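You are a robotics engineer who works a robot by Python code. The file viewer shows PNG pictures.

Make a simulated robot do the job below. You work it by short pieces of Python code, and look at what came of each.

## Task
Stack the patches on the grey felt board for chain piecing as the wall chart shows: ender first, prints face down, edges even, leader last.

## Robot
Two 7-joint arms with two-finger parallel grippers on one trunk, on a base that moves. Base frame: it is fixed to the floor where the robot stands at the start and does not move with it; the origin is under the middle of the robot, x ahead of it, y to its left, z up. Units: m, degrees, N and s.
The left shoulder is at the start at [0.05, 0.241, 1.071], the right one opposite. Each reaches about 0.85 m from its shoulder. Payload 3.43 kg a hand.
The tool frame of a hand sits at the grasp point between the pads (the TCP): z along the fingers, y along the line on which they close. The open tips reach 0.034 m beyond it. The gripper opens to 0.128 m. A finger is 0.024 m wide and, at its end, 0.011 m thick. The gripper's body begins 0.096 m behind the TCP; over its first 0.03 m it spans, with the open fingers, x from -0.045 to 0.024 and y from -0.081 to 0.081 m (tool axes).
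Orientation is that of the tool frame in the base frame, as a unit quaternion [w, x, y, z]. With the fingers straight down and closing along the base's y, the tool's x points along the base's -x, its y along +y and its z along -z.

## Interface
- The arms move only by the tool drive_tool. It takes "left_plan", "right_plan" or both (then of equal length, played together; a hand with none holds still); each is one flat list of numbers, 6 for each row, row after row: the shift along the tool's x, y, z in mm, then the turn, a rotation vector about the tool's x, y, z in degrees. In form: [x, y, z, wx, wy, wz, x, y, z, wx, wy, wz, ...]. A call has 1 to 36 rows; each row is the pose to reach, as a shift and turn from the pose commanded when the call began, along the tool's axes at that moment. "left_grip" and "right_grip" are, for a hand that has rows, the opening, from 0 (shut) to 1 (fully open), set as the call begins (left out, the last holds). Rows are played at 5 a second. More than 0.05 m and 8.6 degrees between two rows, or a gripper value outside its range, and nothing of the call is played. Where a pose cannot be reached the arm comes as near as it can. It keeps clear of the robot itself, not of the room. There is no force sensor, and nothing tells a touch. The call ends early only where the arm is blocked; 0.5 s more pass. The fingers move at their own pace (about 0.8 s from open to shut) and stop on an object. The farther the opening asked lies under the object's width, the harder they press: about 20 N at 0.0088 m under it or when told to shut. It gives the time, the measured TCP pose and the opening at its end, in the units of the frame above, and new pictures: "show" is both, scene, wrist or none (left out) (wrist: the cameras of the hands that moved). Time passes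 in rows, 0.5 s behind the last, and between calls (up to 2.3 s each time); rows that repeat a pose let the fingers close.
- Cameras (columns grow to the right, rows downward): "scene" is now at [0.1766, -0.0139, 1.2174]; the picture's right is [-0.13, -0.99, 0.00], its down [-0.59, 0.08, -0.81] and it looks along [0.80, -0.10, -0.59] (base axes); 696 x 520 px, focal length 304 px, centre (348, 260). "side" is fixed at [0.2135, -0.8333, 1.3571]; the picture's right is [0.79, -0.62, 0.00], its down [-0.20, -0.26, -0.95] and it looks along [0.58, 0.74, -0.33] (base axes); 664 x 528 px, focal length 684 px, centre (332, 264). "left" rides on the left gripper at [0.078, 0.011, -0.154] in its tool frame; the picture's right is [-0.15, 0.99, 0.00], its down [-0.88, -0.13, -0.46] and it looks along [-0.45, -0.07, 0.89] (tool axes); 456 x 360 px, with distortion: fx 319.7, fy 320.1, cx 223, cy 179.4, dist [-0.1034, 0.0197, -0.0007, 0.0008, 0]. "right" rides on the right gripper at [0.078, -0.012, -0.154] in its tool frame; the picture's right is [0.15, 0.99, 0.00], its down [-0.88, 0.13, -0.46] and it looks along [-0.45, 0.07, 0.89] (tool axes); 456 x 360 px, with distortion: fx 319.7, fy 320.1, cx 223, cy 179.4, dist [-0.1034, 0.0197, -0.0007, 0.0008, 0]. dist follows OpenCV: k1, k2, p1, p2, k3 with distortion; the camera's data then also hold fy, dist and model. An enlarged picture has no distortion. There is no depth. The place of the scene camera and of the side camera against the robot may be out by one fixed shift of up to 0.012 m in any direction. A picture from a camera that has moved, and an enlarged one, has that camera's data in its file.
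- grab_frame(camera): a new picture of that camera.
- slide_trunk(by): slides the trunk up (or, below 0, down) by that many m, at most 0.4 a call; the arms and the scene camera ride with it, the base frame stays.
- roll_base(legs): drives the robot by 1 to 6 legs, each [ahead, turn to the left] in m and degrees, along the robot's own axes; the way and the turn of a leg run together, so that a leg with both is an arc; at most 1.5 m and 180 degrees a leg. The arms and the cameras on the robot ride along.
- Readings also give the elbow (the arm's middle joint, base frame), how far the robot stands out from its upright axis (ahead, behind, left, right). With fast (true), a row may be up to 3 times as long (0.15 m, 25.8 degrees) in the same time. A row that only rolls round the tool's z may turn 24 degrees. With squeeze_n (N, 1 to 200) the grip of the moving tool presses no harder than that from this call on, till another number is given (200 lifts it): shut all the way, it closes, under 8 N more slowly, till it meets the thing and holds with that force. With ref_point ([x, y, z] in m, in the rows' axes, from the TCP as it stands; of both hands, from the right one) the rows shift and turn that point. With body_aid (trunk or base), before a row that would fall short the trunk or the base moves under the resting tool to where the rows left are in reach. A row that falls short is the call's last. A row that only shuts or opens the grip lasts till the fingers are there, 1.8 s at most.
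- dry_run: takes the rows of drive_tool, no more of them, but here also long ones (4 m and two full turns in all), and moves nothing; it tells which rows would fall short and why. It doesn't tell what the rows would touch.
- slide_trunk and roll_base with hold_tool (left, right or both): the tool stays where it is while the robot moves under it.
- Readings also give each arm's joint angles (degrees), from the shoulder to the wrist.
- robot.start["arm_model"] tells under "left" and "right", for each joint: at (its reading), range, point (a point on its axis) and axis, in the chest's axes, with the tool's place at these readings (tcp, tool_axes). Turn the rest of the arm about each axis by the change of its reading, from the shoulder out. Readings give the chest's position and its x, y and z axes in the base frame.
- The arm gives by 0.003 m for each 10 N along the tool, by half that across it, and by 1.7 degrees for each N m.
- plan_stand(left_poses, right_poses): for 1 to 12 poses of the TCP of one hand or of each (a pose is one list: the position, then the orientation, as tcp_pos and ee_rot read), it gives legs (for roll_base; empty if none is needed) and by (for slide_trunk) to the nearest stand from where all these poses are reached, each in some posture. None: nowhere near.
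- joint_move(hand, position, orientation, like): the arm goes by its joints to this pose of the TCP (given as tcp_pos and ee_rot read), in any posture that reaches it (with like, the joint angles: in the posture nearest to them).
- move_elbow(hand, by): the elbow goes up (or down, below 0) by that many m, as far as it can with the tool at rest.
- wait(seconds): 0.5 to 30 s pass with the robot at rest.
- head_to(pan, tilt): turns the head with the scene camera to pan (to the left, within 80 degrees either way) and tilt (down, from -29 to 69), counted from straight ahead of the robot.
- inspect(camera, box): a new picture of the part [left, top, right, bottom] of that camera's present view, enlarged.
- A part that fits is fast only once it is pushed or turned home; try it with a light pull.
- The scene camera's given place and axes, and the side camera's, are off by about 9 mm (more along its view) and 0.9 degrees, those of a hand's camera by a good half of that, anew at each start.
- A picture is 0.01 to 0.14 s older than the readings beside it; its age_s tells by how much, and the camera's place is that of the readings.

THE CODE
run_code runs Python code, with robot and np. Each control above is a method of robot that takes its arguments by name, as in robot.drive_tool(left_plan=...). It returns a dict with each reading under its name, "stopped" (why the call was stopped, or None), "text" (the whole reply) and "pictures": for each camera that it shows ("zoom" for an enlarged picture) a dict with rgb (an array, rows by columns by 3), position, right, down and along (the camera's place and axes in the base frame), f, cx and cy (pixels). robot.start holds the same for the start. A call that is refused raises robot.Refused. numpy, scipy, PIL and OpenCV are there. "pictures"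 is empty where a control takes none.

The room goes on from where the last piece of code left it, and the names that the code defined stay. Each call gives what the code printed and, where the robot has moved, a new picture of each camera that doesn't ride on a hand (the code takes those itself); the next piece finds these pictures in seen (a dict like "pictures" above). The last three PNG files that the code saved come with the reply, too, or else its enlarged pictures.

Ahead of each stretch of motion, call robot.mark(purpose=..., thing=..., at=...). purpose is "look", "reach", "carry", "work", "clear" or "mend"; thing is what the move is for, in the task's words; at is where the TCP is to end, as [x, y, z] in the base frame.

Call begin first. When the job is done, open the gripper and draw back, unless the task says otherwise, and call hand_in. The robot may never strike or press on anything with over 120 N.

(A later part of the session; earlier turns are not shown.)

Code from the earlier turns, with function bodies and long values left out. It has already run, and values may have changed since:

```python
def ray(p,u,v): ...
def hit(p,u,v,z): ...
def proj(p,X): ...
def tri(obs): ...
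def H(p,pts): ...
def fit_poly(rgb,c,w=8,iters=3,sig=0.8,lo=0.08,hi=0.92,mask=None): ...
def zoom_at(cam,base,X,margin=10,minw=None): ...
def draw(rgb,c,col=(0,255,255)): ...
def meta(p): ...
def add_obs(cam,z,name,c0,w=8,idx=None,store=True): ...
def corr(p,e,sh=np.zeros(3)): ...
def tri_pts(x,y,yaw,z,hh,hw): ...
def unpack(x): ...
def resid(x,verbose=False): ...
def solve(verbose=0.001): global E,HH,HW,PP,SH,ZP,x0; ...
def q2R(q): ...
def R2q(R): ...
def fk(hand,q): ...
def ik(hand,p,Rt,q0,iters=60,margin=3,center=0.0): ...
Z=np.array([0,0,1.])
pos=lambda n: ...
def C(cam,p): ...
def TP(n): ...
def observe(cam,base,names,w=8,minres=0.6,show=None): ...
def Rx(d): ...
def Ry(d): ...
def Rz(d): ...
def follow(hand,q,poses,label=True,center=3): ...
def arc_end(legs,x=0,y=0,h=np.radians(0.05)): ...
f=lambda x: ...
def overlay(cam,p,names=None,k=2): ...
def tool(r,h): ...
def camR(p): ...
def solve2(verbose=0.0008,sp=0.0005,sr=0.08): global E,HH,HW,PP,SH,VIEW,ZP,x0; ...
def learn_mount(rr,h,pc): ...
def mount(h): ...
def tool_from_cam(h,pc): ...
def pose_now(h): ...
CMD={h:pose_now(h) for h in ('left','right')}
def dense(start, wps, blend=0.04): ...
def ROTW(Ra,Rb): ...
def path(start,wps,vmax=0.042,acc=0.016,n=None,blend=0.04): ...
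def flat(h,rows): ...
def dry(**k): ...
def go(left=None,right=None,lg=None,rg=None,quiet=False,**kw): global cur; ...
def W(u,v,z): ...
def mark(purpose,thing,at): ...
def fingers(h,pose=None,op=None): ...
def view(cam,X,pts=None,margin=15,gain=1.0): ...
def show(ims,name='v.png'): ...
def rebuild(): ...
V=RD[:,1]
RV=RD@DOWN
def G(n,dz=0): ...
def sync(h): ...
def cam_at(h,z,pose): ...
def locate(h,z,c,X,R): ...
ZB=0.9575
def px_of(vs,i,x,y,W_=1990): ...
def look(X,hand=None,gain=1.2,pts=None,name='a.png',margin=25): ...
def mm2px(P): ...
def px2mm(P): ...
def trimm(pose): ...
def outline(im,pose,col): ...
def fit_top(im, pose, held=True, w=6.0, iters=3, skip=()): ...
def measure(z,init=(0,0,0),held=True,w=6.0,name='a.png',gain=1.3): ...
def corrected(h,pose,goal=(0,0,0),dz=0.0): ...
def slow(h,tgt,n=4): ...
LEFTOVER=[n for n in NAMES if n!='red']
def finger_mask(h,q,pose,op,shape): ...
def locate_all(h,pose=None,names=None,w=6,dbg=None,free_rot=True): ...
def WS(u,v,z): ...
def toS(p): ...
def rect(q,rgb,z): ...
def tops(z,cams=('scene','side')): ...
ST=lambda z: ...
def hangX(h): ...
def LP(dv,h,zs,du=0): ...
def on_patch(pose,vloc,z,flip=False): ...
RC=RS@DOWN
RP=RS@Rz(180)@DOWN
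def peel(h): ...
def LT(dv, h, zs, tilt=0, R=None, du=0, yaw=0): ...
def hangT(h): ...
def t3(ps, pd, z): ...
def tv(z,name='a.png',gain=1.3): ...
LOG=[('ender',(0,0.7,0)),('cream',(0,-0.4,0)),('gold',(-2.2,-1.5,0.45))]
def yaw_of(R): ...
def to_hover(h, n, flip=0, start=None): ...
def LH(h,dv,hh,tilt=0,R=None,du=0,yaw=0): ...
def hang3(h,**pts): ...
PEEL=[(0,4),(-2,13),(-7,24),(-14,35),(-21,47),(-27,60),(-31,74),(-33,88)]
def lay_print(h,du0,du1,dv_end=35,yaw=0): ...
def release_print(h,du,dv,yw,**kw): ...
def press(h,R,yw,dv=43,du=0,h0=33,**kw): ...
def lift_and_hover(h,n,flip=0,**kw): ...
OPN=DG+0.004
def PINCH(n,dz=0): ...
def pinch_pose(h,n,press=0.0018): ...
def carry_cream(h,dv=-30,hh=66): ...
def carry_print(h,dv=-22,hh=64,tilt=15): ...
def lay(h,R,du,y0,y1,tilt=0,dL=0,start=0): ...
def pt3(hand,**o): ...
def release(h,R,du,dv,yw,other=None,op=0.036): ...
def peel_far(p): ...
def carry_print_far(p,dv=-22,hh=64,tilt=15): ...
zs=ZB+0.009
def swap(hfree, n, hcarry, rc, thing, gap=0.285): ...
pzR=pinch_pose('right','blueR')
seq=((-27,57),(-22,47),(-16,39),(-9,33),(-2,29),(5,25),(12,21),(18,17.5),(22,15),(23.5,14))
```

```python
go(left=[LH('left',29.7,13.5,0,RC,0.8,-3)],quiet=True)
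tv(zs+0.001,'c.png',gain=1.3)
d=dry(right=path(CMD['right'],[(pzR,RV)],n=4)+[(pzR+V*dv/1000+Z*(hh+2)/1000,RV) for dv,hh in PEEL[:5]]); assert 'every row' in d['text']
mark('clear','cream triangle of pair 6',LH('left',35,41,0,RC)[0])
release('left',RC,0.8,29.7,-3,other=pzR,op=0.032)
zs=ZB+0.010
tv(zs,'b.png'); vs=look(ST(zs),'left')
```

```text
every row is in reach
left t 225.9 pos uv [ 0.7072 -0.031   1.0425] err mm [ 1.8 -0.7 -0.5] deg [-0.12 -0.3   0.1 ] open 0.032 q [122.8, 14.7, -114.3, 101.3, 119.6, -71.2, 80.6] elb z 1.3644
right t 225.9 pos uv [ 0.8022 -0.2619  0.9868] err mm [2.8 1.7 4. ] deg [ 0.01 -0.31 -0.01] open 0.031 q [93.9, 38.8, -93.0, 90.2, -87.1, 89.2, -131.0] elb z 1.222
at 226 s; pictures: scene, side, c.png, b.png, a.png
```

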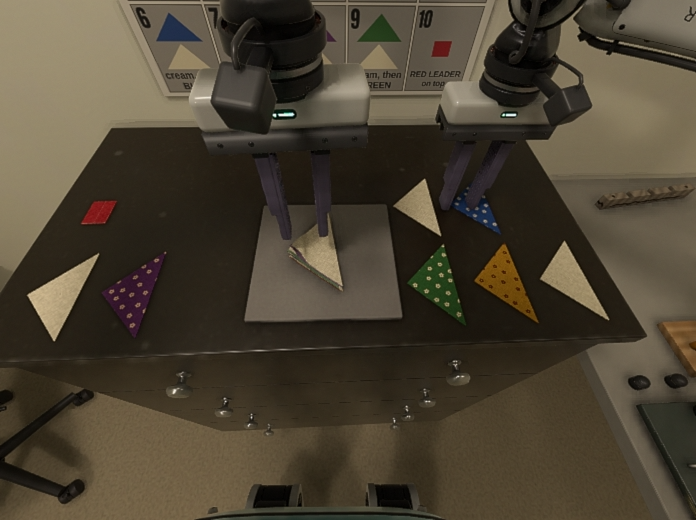

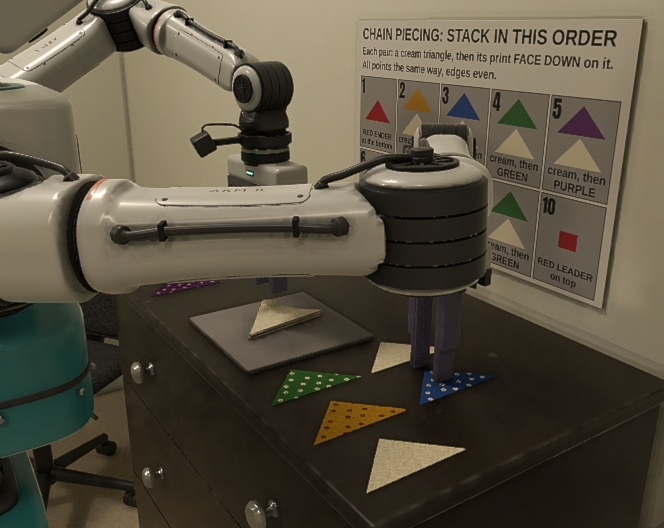

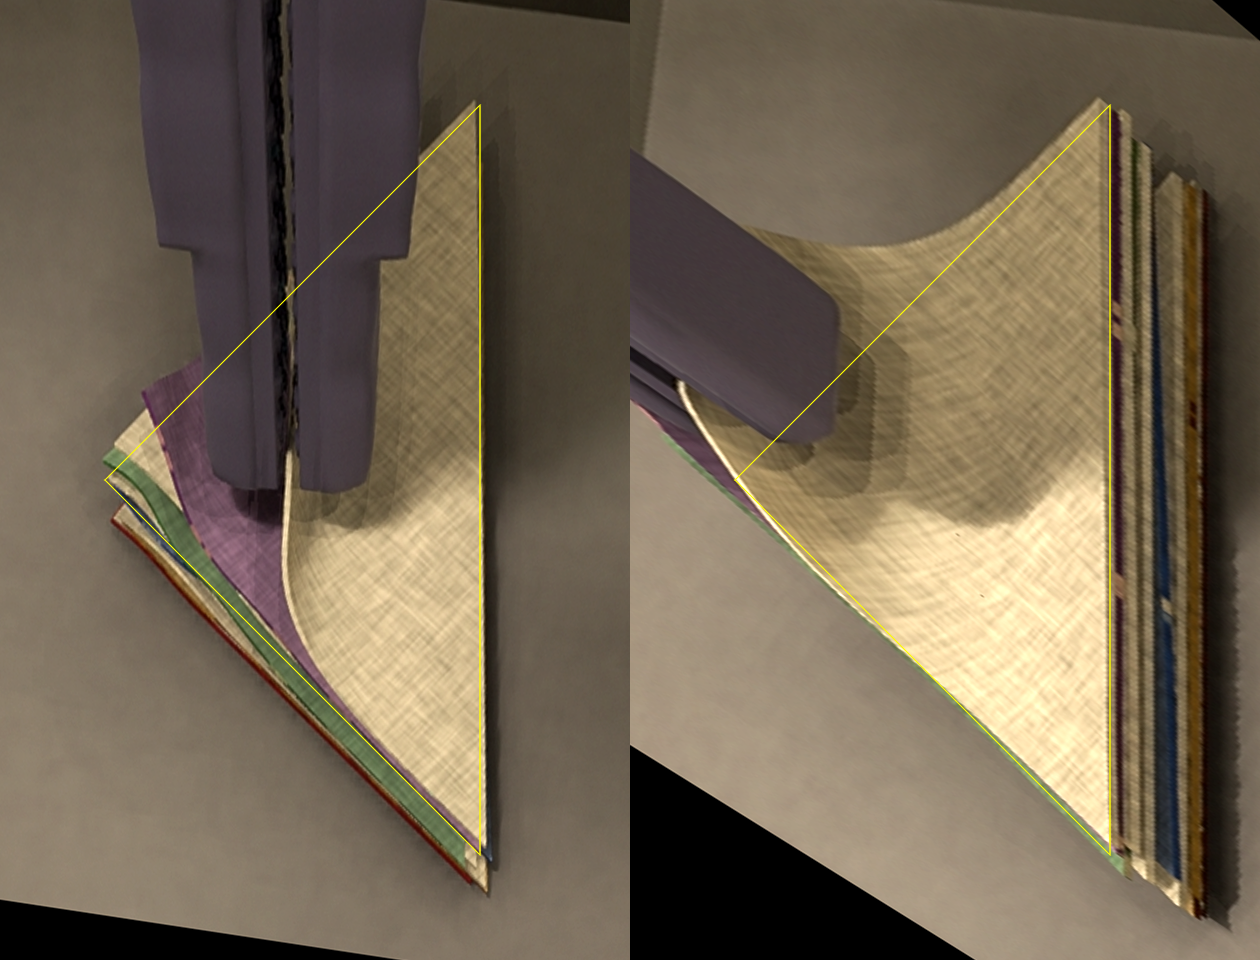

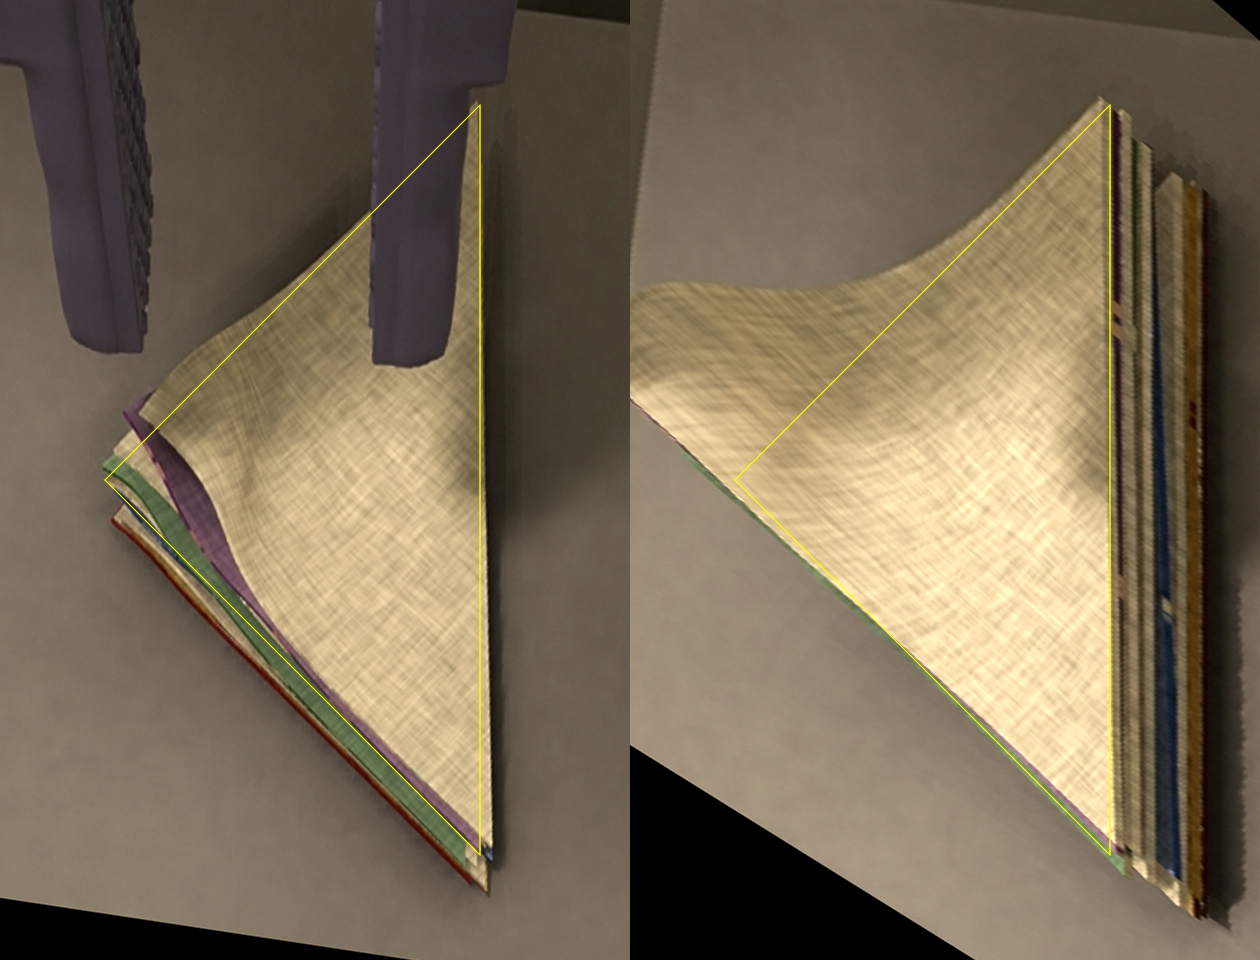

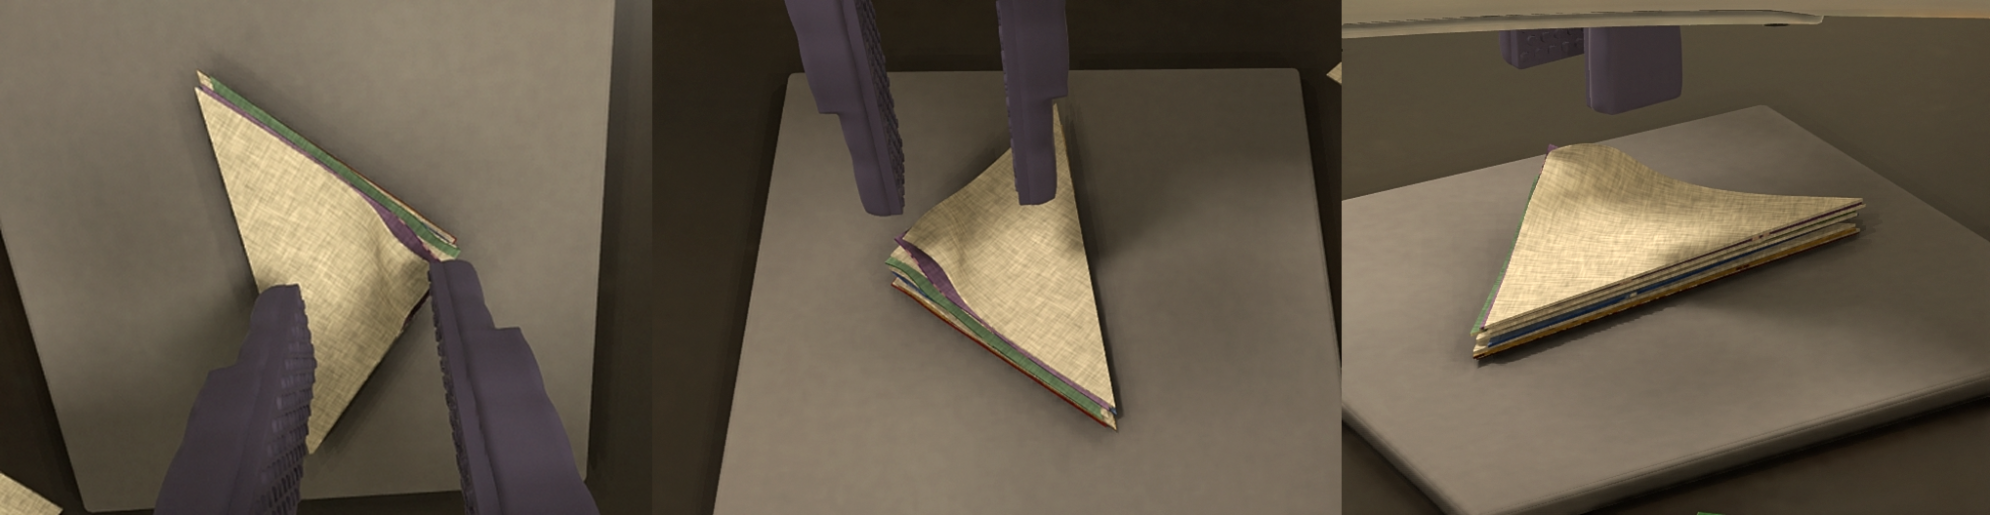

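```python
LOG.append(('cream',(0.8,-0.4,1.0)))
rl=to_hover('left','cL1'); d=dry(left=rl); assert 'every row' in d['text']
mark('reach','cream triangle of pair 7',PINCH('cL1'))
go(left=rl,right=[(pzR,RV)],lg=OPN,rg=0.0)
LEFTOVER.remove('blueR')
X=np.array([*TP('blueR')]); show([view(c_,X,None,gain=1.4,margin=20)[1] for c_ in ('right','scene','side')],'c.png')
pzL=pinch_pose('left','cL1')
```

```text
every row is in reach
left t 228.7 pos uv [0.6602 0.3048 0.9934] err mm [-1.  -2.3 -0.1] deg [0.12 0.14 0.25] open 0.0312 q [128.8, 81.4, -126.5, 124.2, 95.7, -88.9, 43.5] elb z 1.2382
right t 228.7 pos uv [ 0.8015 -0.2632  0.9859] err mm [2.1 0.4 3.1] deg [-0.03 -0.47 -0.14] open 0.0019 q [94.1, 38.9, -93.0, 90.3, -87.1, 89.4, -130.9] elb z 1.2207
left true-cmd mm [-0.22 -0.39 -0.65] deg [-0.06 -0.    0.2 ] n 123 med px 0.10
at 229 s; pictures: scene, side, c.png
```

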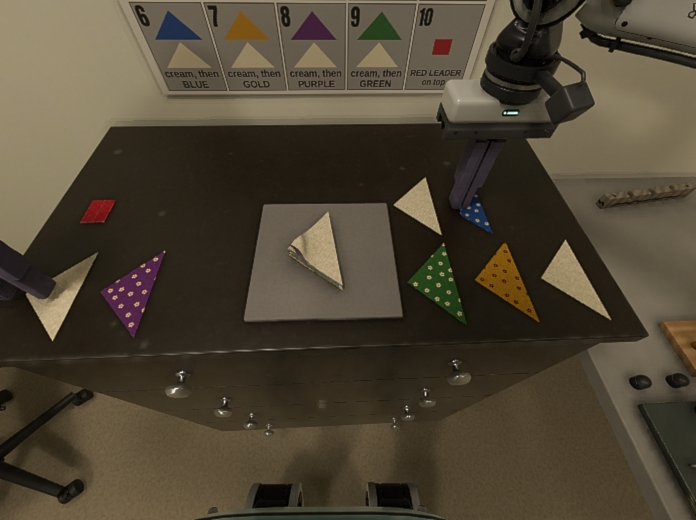

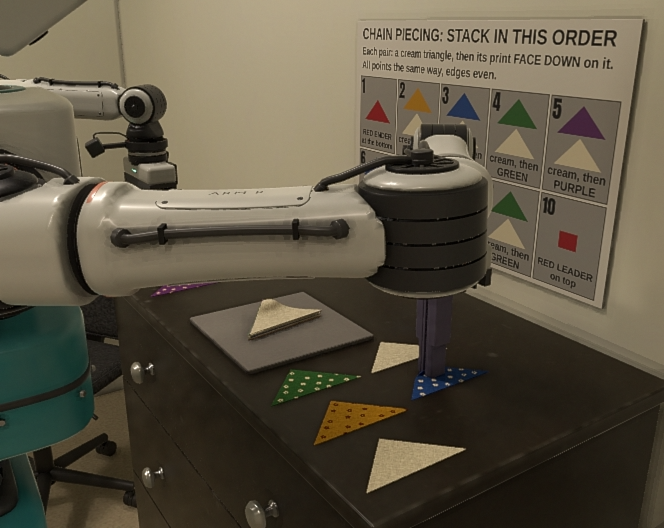

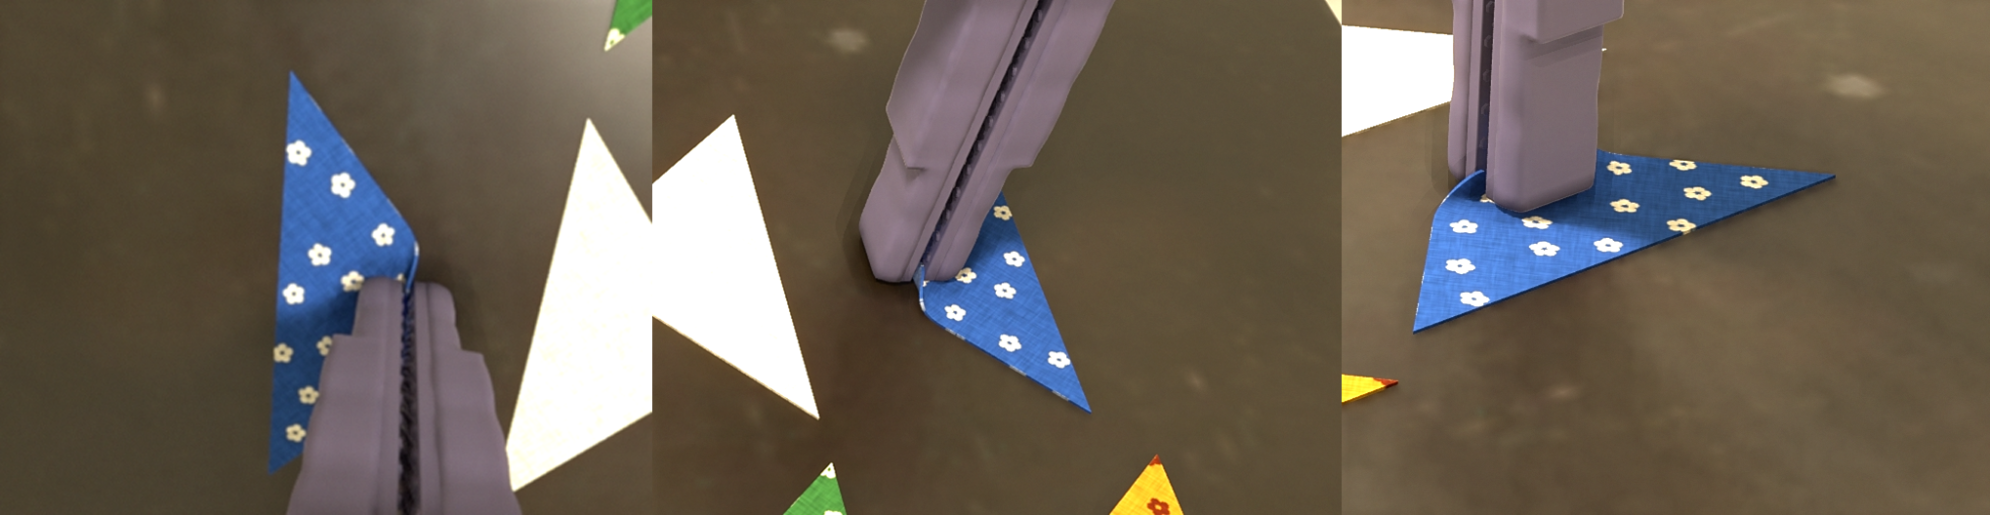

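```python
rr=carry_print('right'); print(len(rr)); d=dry(right=rr); assert 'every row' in d['text']
mark('carry','blue print of pair 6',rr[-1][0])
go(right=rr)
vs=look(hangT('right'),'right',margin=10,gain=1.4)
```

```text
30
every row is in reach
right t 235.2 pos uv [ 0.7121 -0.0802  1.0638] err mm [ 1.3 -0.1 -0. ] deg [ 0.14  0.03 -0.17] open 0.0019 q [114.6, 5.1, -102.3, 90.1, -69.8, 95.1, 71.9] elb z 1.33
at 235 s; pictures: scene, side, a.png
```

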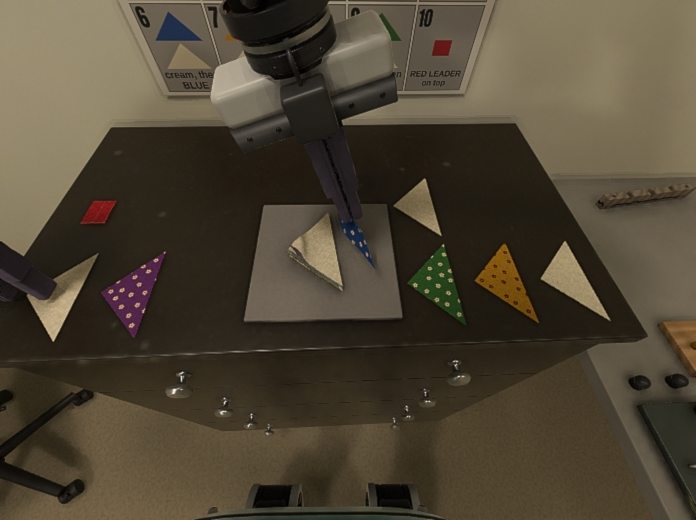

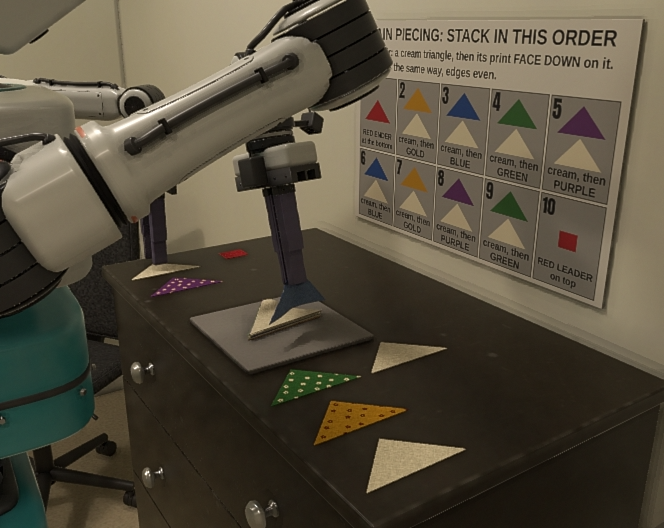

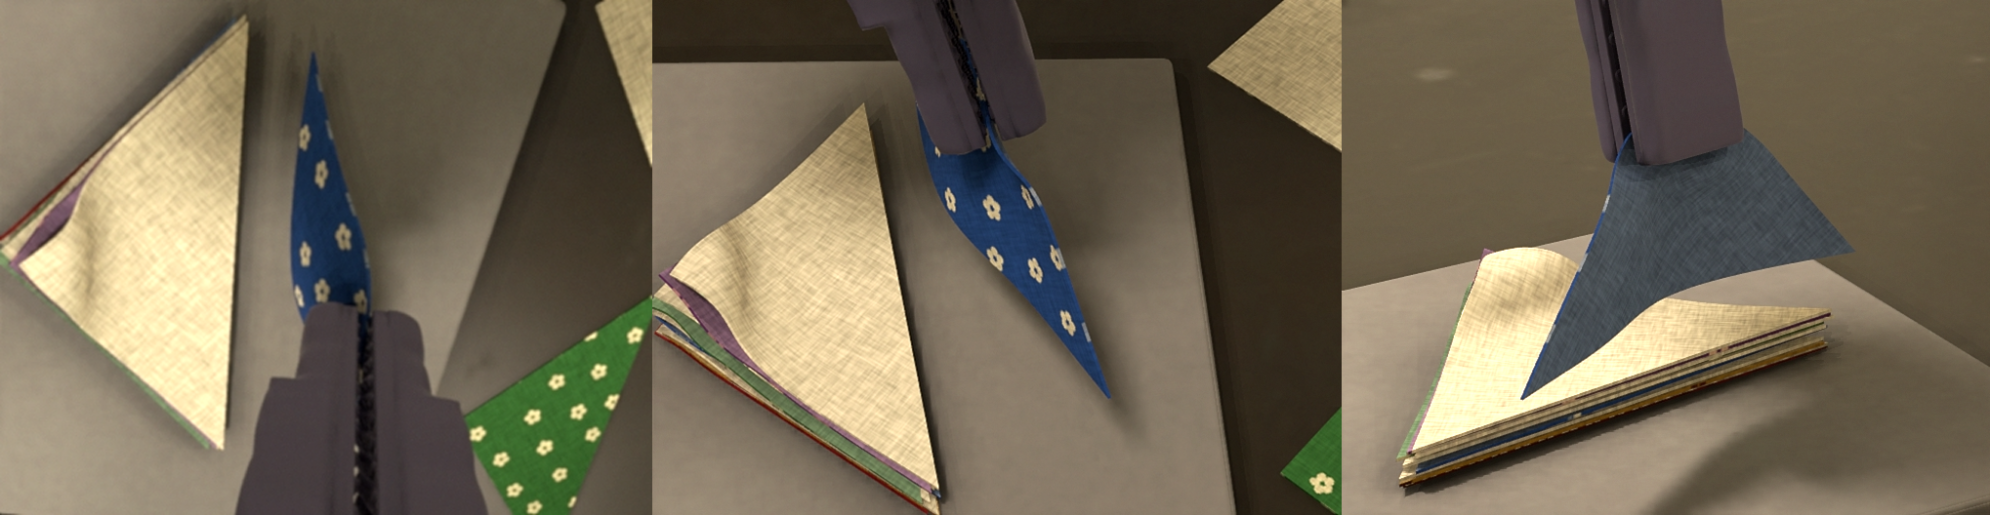

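```python
hang3('right',near={'s':(1111,400),'d':(1522,399)},far={'d':(1854,251),'h':(313,51)},mid={'s':(945,210),'h':(296,295)})
```

```text
near [-58.5 -19.7 -38. ] dist 72 res [0.4 0.4]
far [ 60.    8.9 -43.2] dist 74 res [0.9 0.9]
mid [  1.1   8.  -38.1] dist 39 res [1.1 1.1]
at 235 s; pictures: none, as the robot has not moved
```

```python
seq=((-21,57,18,-4),(-19,49,21,-7),(-16,41,22,-9),(-11,35,21,-9),(-5,31,19,-8.5),(2,27,15,-8),(9,22.5,11,-7.5),(15,19,7,-7),(19,16.5,3,-6.5),(21,15,1,-6))
rows=[LH('right',dv,hh,t,RP,-0.5,yw) for dv,hh,t,yw in seq]
d=dry(right=rows); assert 'every row' in d['text']
mark('carry','blue print of pair 6',LH('right',31,15,0,RP)[0])
go(right=rows)
tv(zs+0.001,gain=1.6)
```

```text
every row is in reach
right t 237.5 pos uv [ 0.7074 -0.0458  1.0164] err mm [ 0.9 -0.3  0.4] deg [-0.09 -0.13 -0.27] open 0.0019 q [108.0, 9.2, -101.8, 94.9, -73.2, 81.2, 79.8] elb z 1.2996
at 238 s; pictures: scene, side, a.png
```

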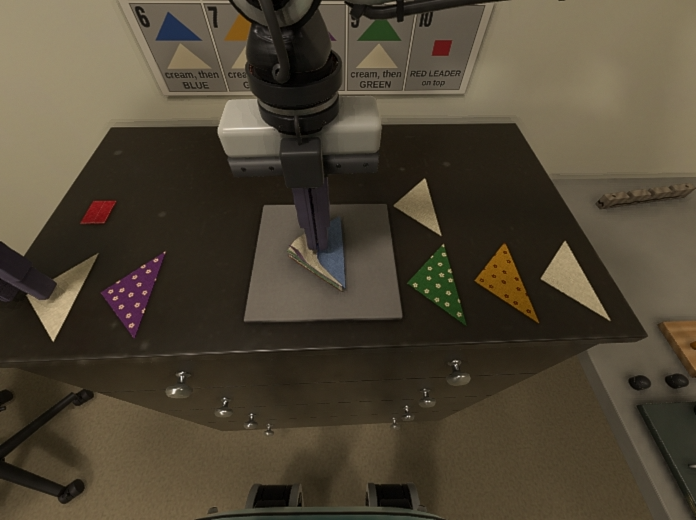

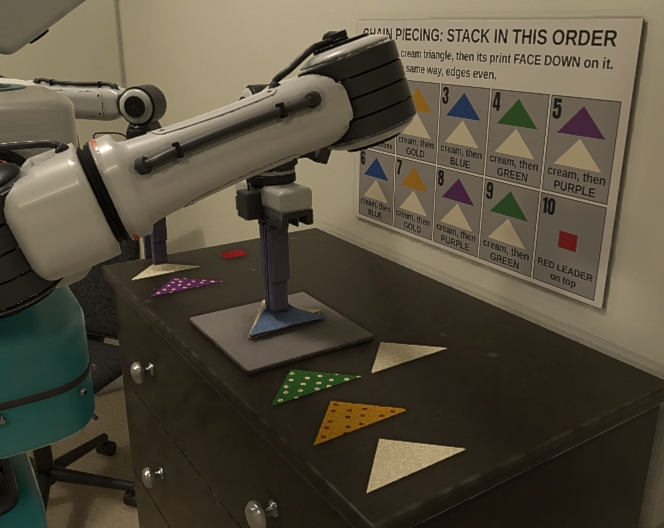

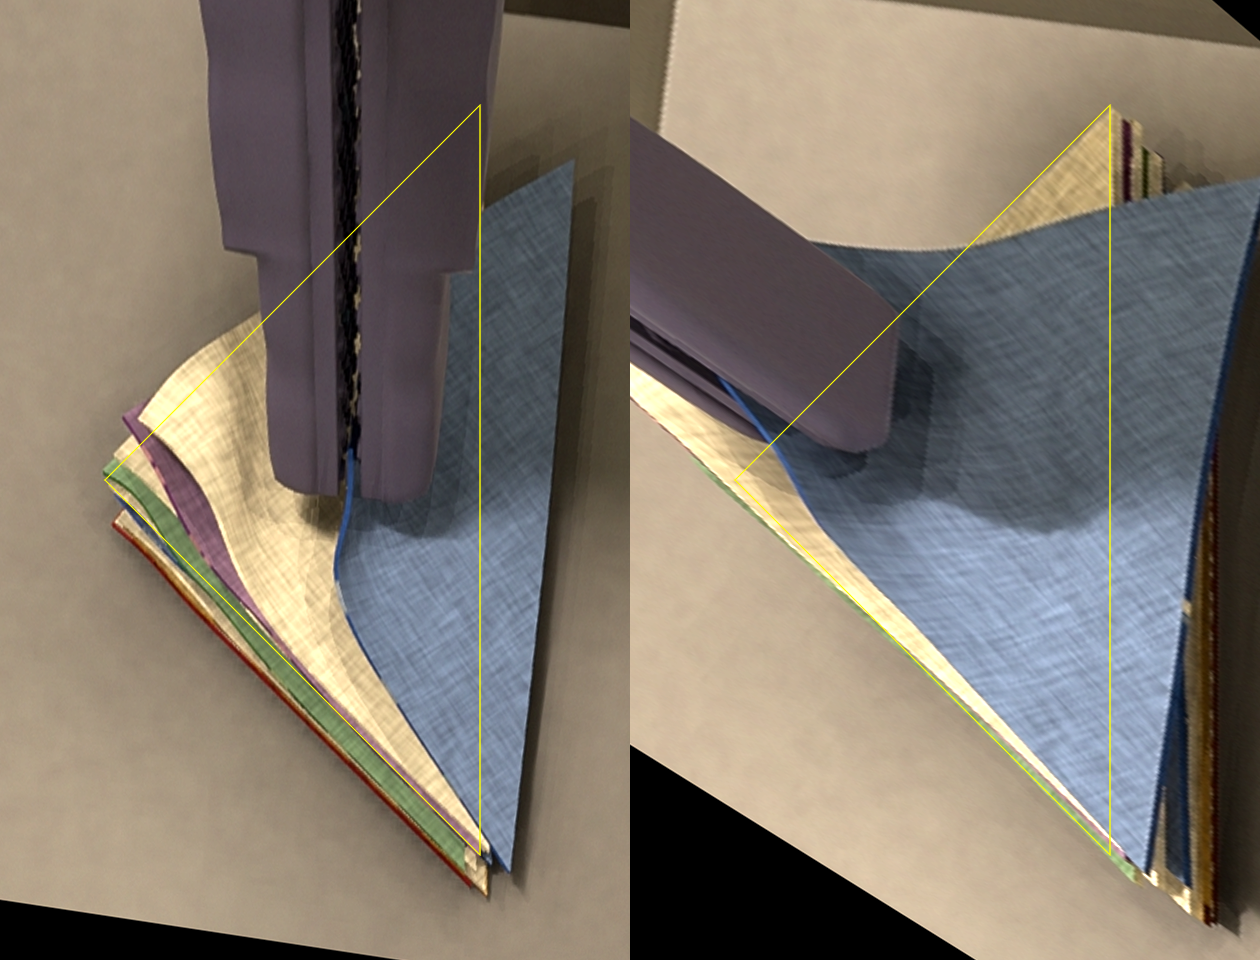

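```python
rows=[LH('right',dv,hh,0,RP,du,yw) for dv,hh,du,yw in ((22,14.5,-0.3,-1),(24,14,0,3),(26.5,14,0.2,5),(28.5,14,0.2,6),(29.5,14,0.2,6))]
go(right=rows)
tv(zs+0.001,gain=1.6)
```

```text
right t 238.8 pos uv [ 0.7086 -0.0375  1.0152] err mm [2.4 0.1 0.2] deg [ 0.01  0.14 -0.08] open 0.0019 q [106.5, 8.8, -100.4, 93.9, -74.0, 81.4, 67.8] elb z 1.2886
at 239 s; pictures: scene, side, a.png
```

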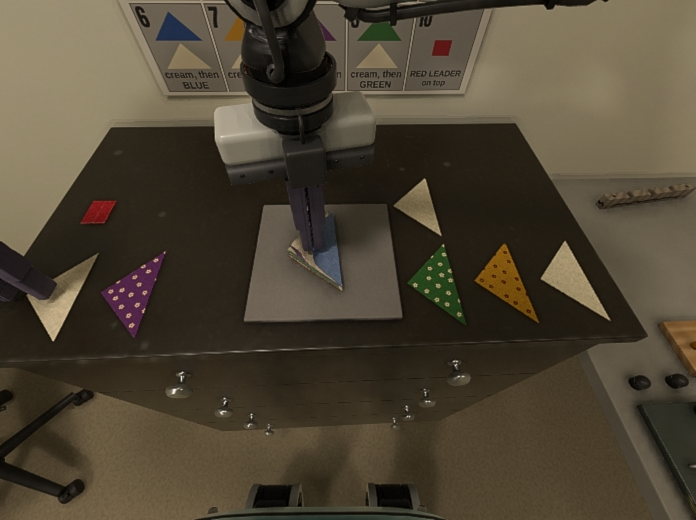

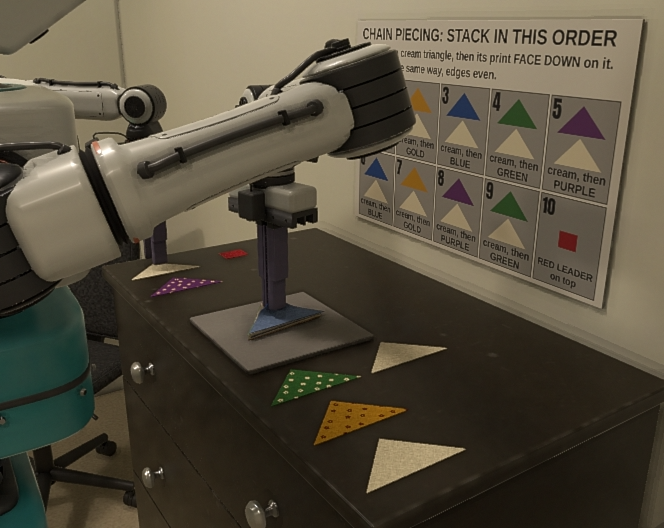

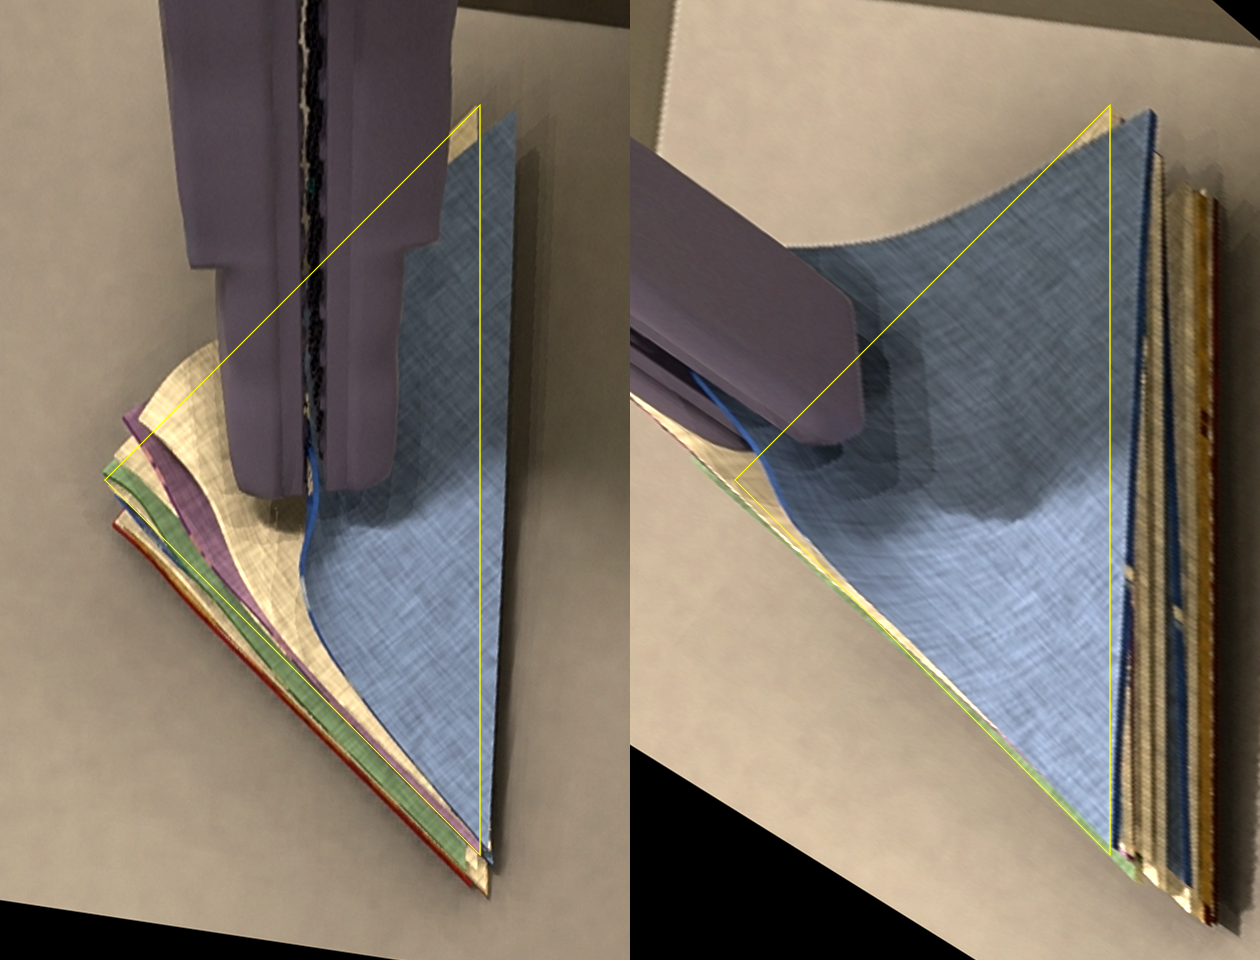

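```python
go(right=[LH('right',30.7,14,0,RP,-0.6,7.5),LH('right',31.7,14,0,RP,-1.0,8.5)])
tv(zs+0.001,gain=1.6)
```

```text
right t 239.4 pos uv [ 0.7066 -0.0361  1.0158] err mm [ 1.8 -0.5  0.8] deg [ 0.06  0.14 -0.44] open 0.0019 q [106.4, 8.6, -100.2, 94.2, -74.1, 81.6, 66.0] elb z 1.2886
at 239 s; pictures: scene, side, a.png
```

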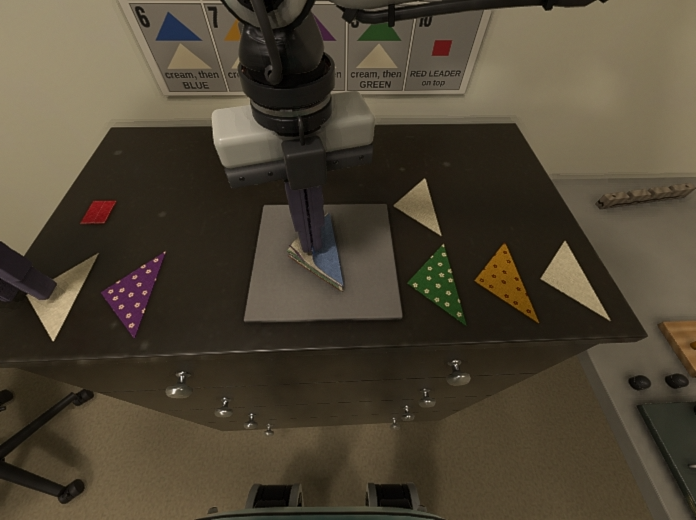

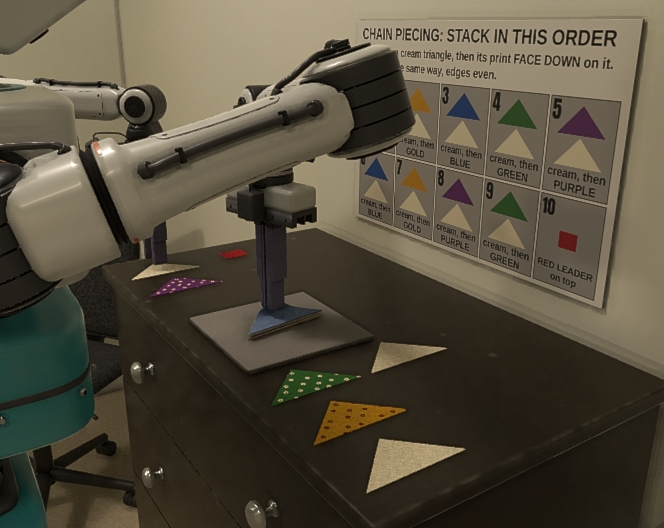

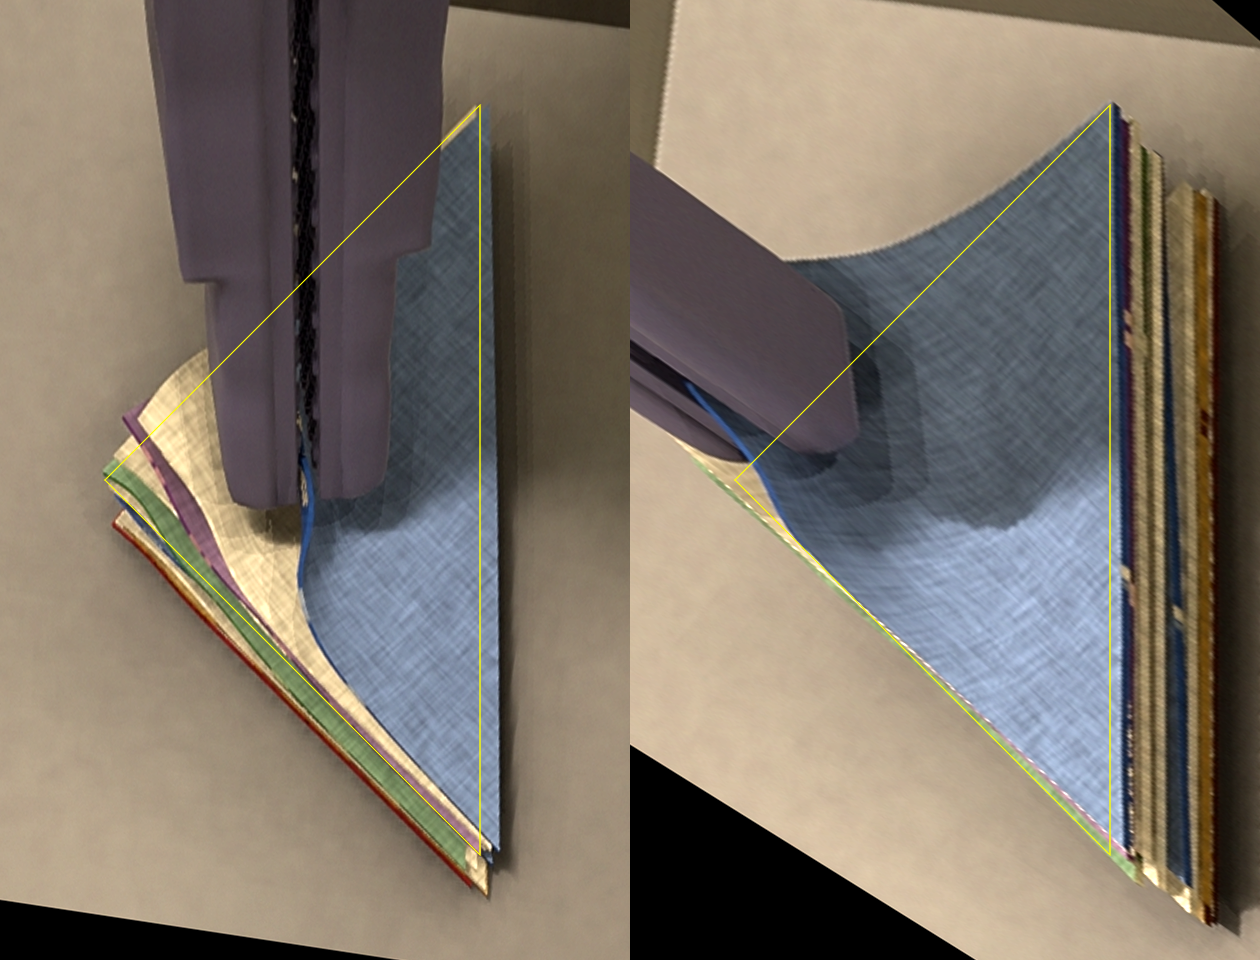

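```python
d=dry(left=path(CMD['left'],[(pzL,RV)],n=4)+[(pzL+V*dv/1000+Z*(hh+2)/1000,RV) for dv,hh in PEEL]); assert 'every row' in d['text']
mark('clear','blue print of pair 6',LH('right',32,39,0,RP)[0])
p,R_=CMD['right']
rows=[(p,R_),(p+Z*0.002,R_),LH('right',32.5,26,0,RP,-1,8),LH('right',32,39,0,RP,-0.5,6)]
go(right=rows,rg=0.032,left=path(CMD['left'],[(pzL,RV)],n=4),lg=OPN)
zs=ZB+0.011
tv(zs,'b.png',gain=1.6); vs=look(ST(zs),'right',gain=1.4)
```

```text
every row is in reach
left t 240.8 pos uv [0.6619 0.3047 0.9857] err mm [ 0.5 -2.8  3.3] deg [-0.19 -0.04  0.05] open 0.0306 q [124.9, 82.1, -124.2, 124.2, 94.1, -87.7, 42.9] elb z 1.2322
right t 240.8 pos uv [ 0.7047 -0.0348  1.0391] err mm [-0.5  0.4 -0.9] deg [ 0.03  0.1  -0.04] open 0.0319 q [108.5, 8.6, -98.4, 93.2, -71.9, 83.8, 67.6] elb z 1.3034
at 241 s; pictures: scene, side, b.png, a.png
```

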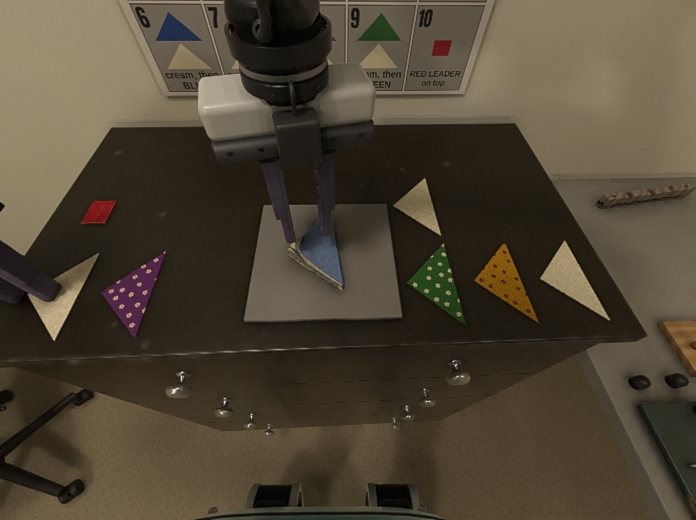

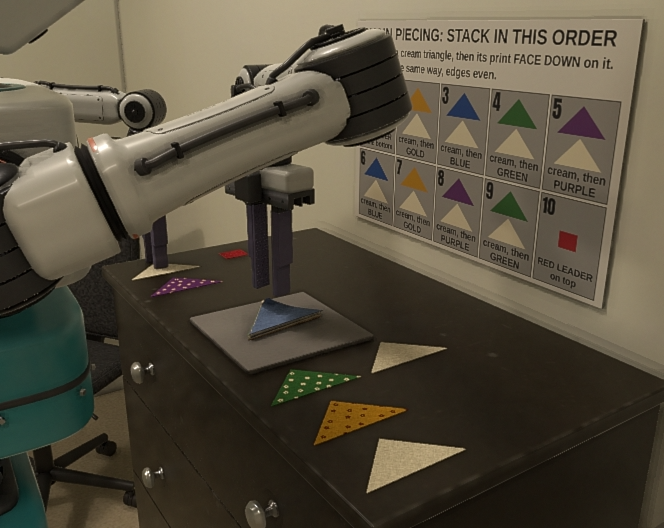

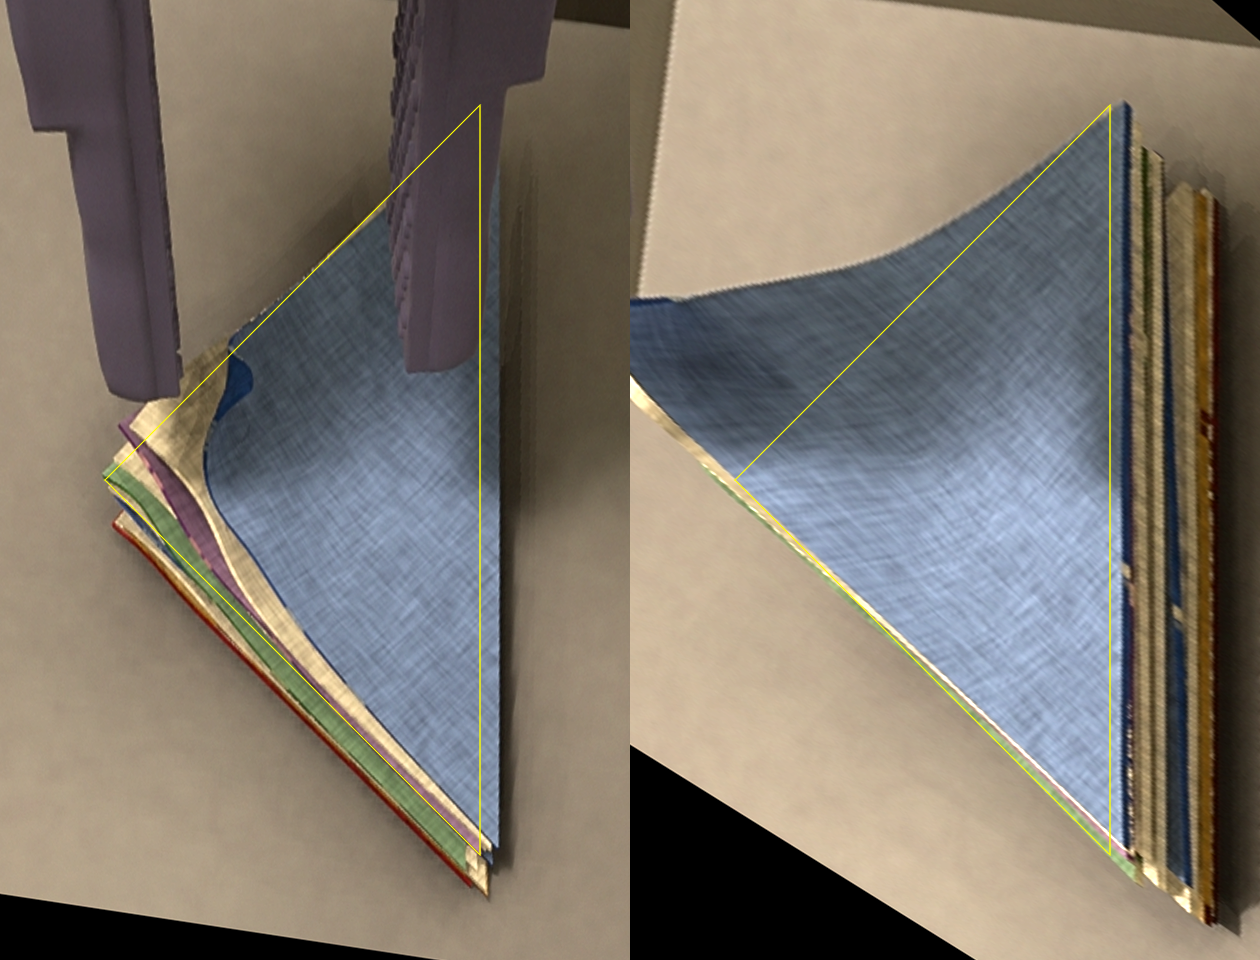

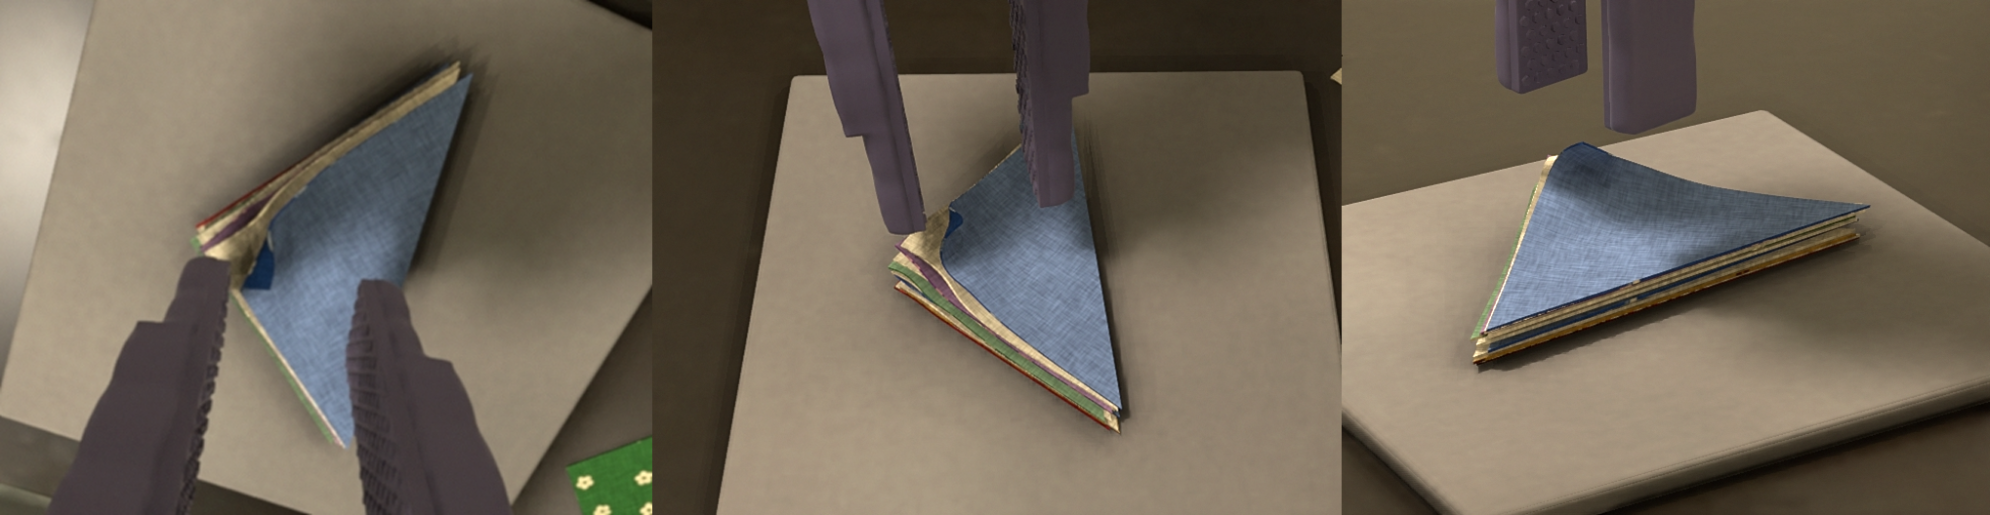

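```python
vs=look(np.array([WS(0,0.06,zs),WS(0,0.04,zs+0.028),WS(-0.02,0.025,zs),WS(0.02,0.025,zs)]),'right',margin=6,name='c.png',gain=1.7)
```

```text
at 241 s; pictures: c.png
```

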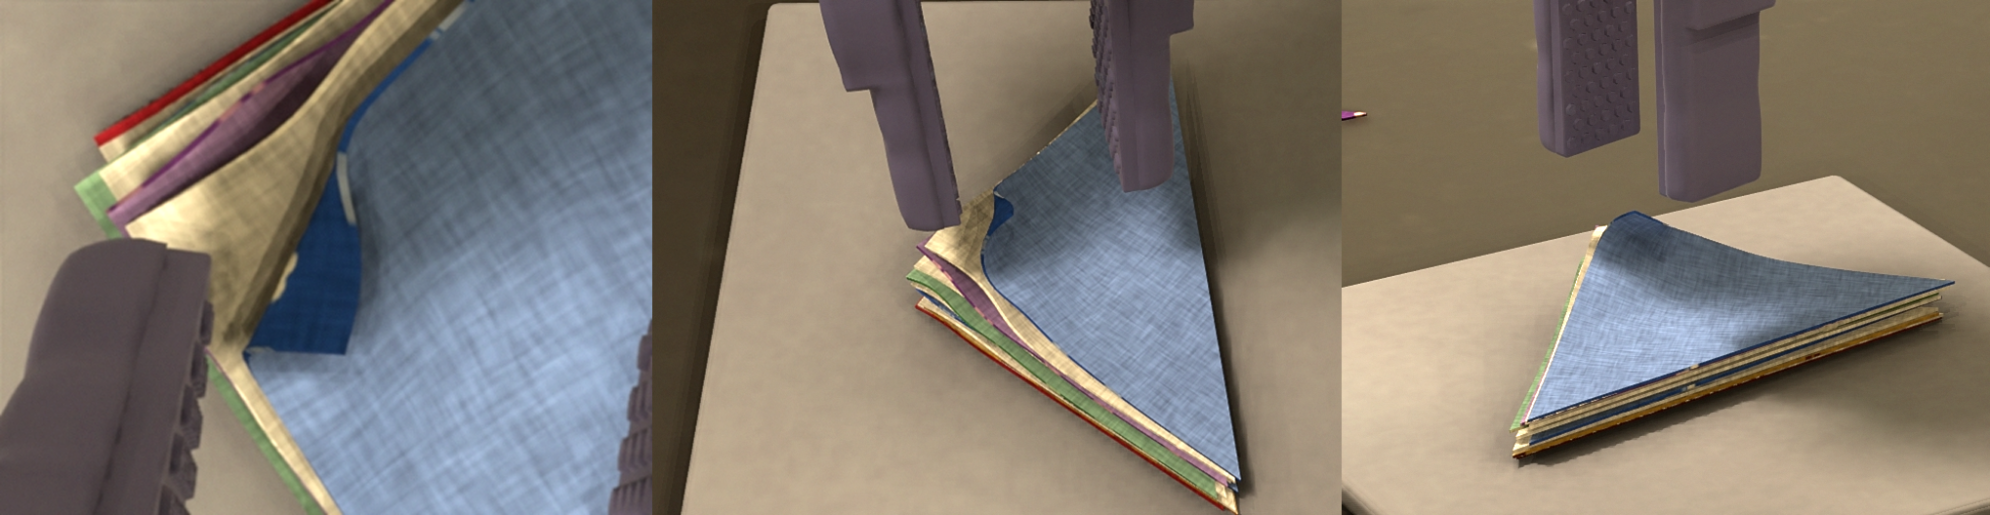

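```python
pt3('right',h=(346,353),s=(1014,212))
pt3('right',h=(346,353),s=(1014,212),d=(1650,220))
pt3('right',h=(246,354),s=(983,255))
pt3('right',h=(342,152),s=(993,190))
pt3('right',h=(128,226),s=(925,244),d=(1597,228))
```

```text
[-1.6 36.9 21.7] [0.1 0.1]
[-0.8 36.5 20.8] [1.1 0.5 1.4]
[-6.5 44.7 14.4] [0. 0.]
[12.3 41.1 12.8] [0.3 0.3]
[ 0.5 57.3 11.4] [0.7 0.2 0.9]
at 241 s; pictures: none, as the robot has not moved
```

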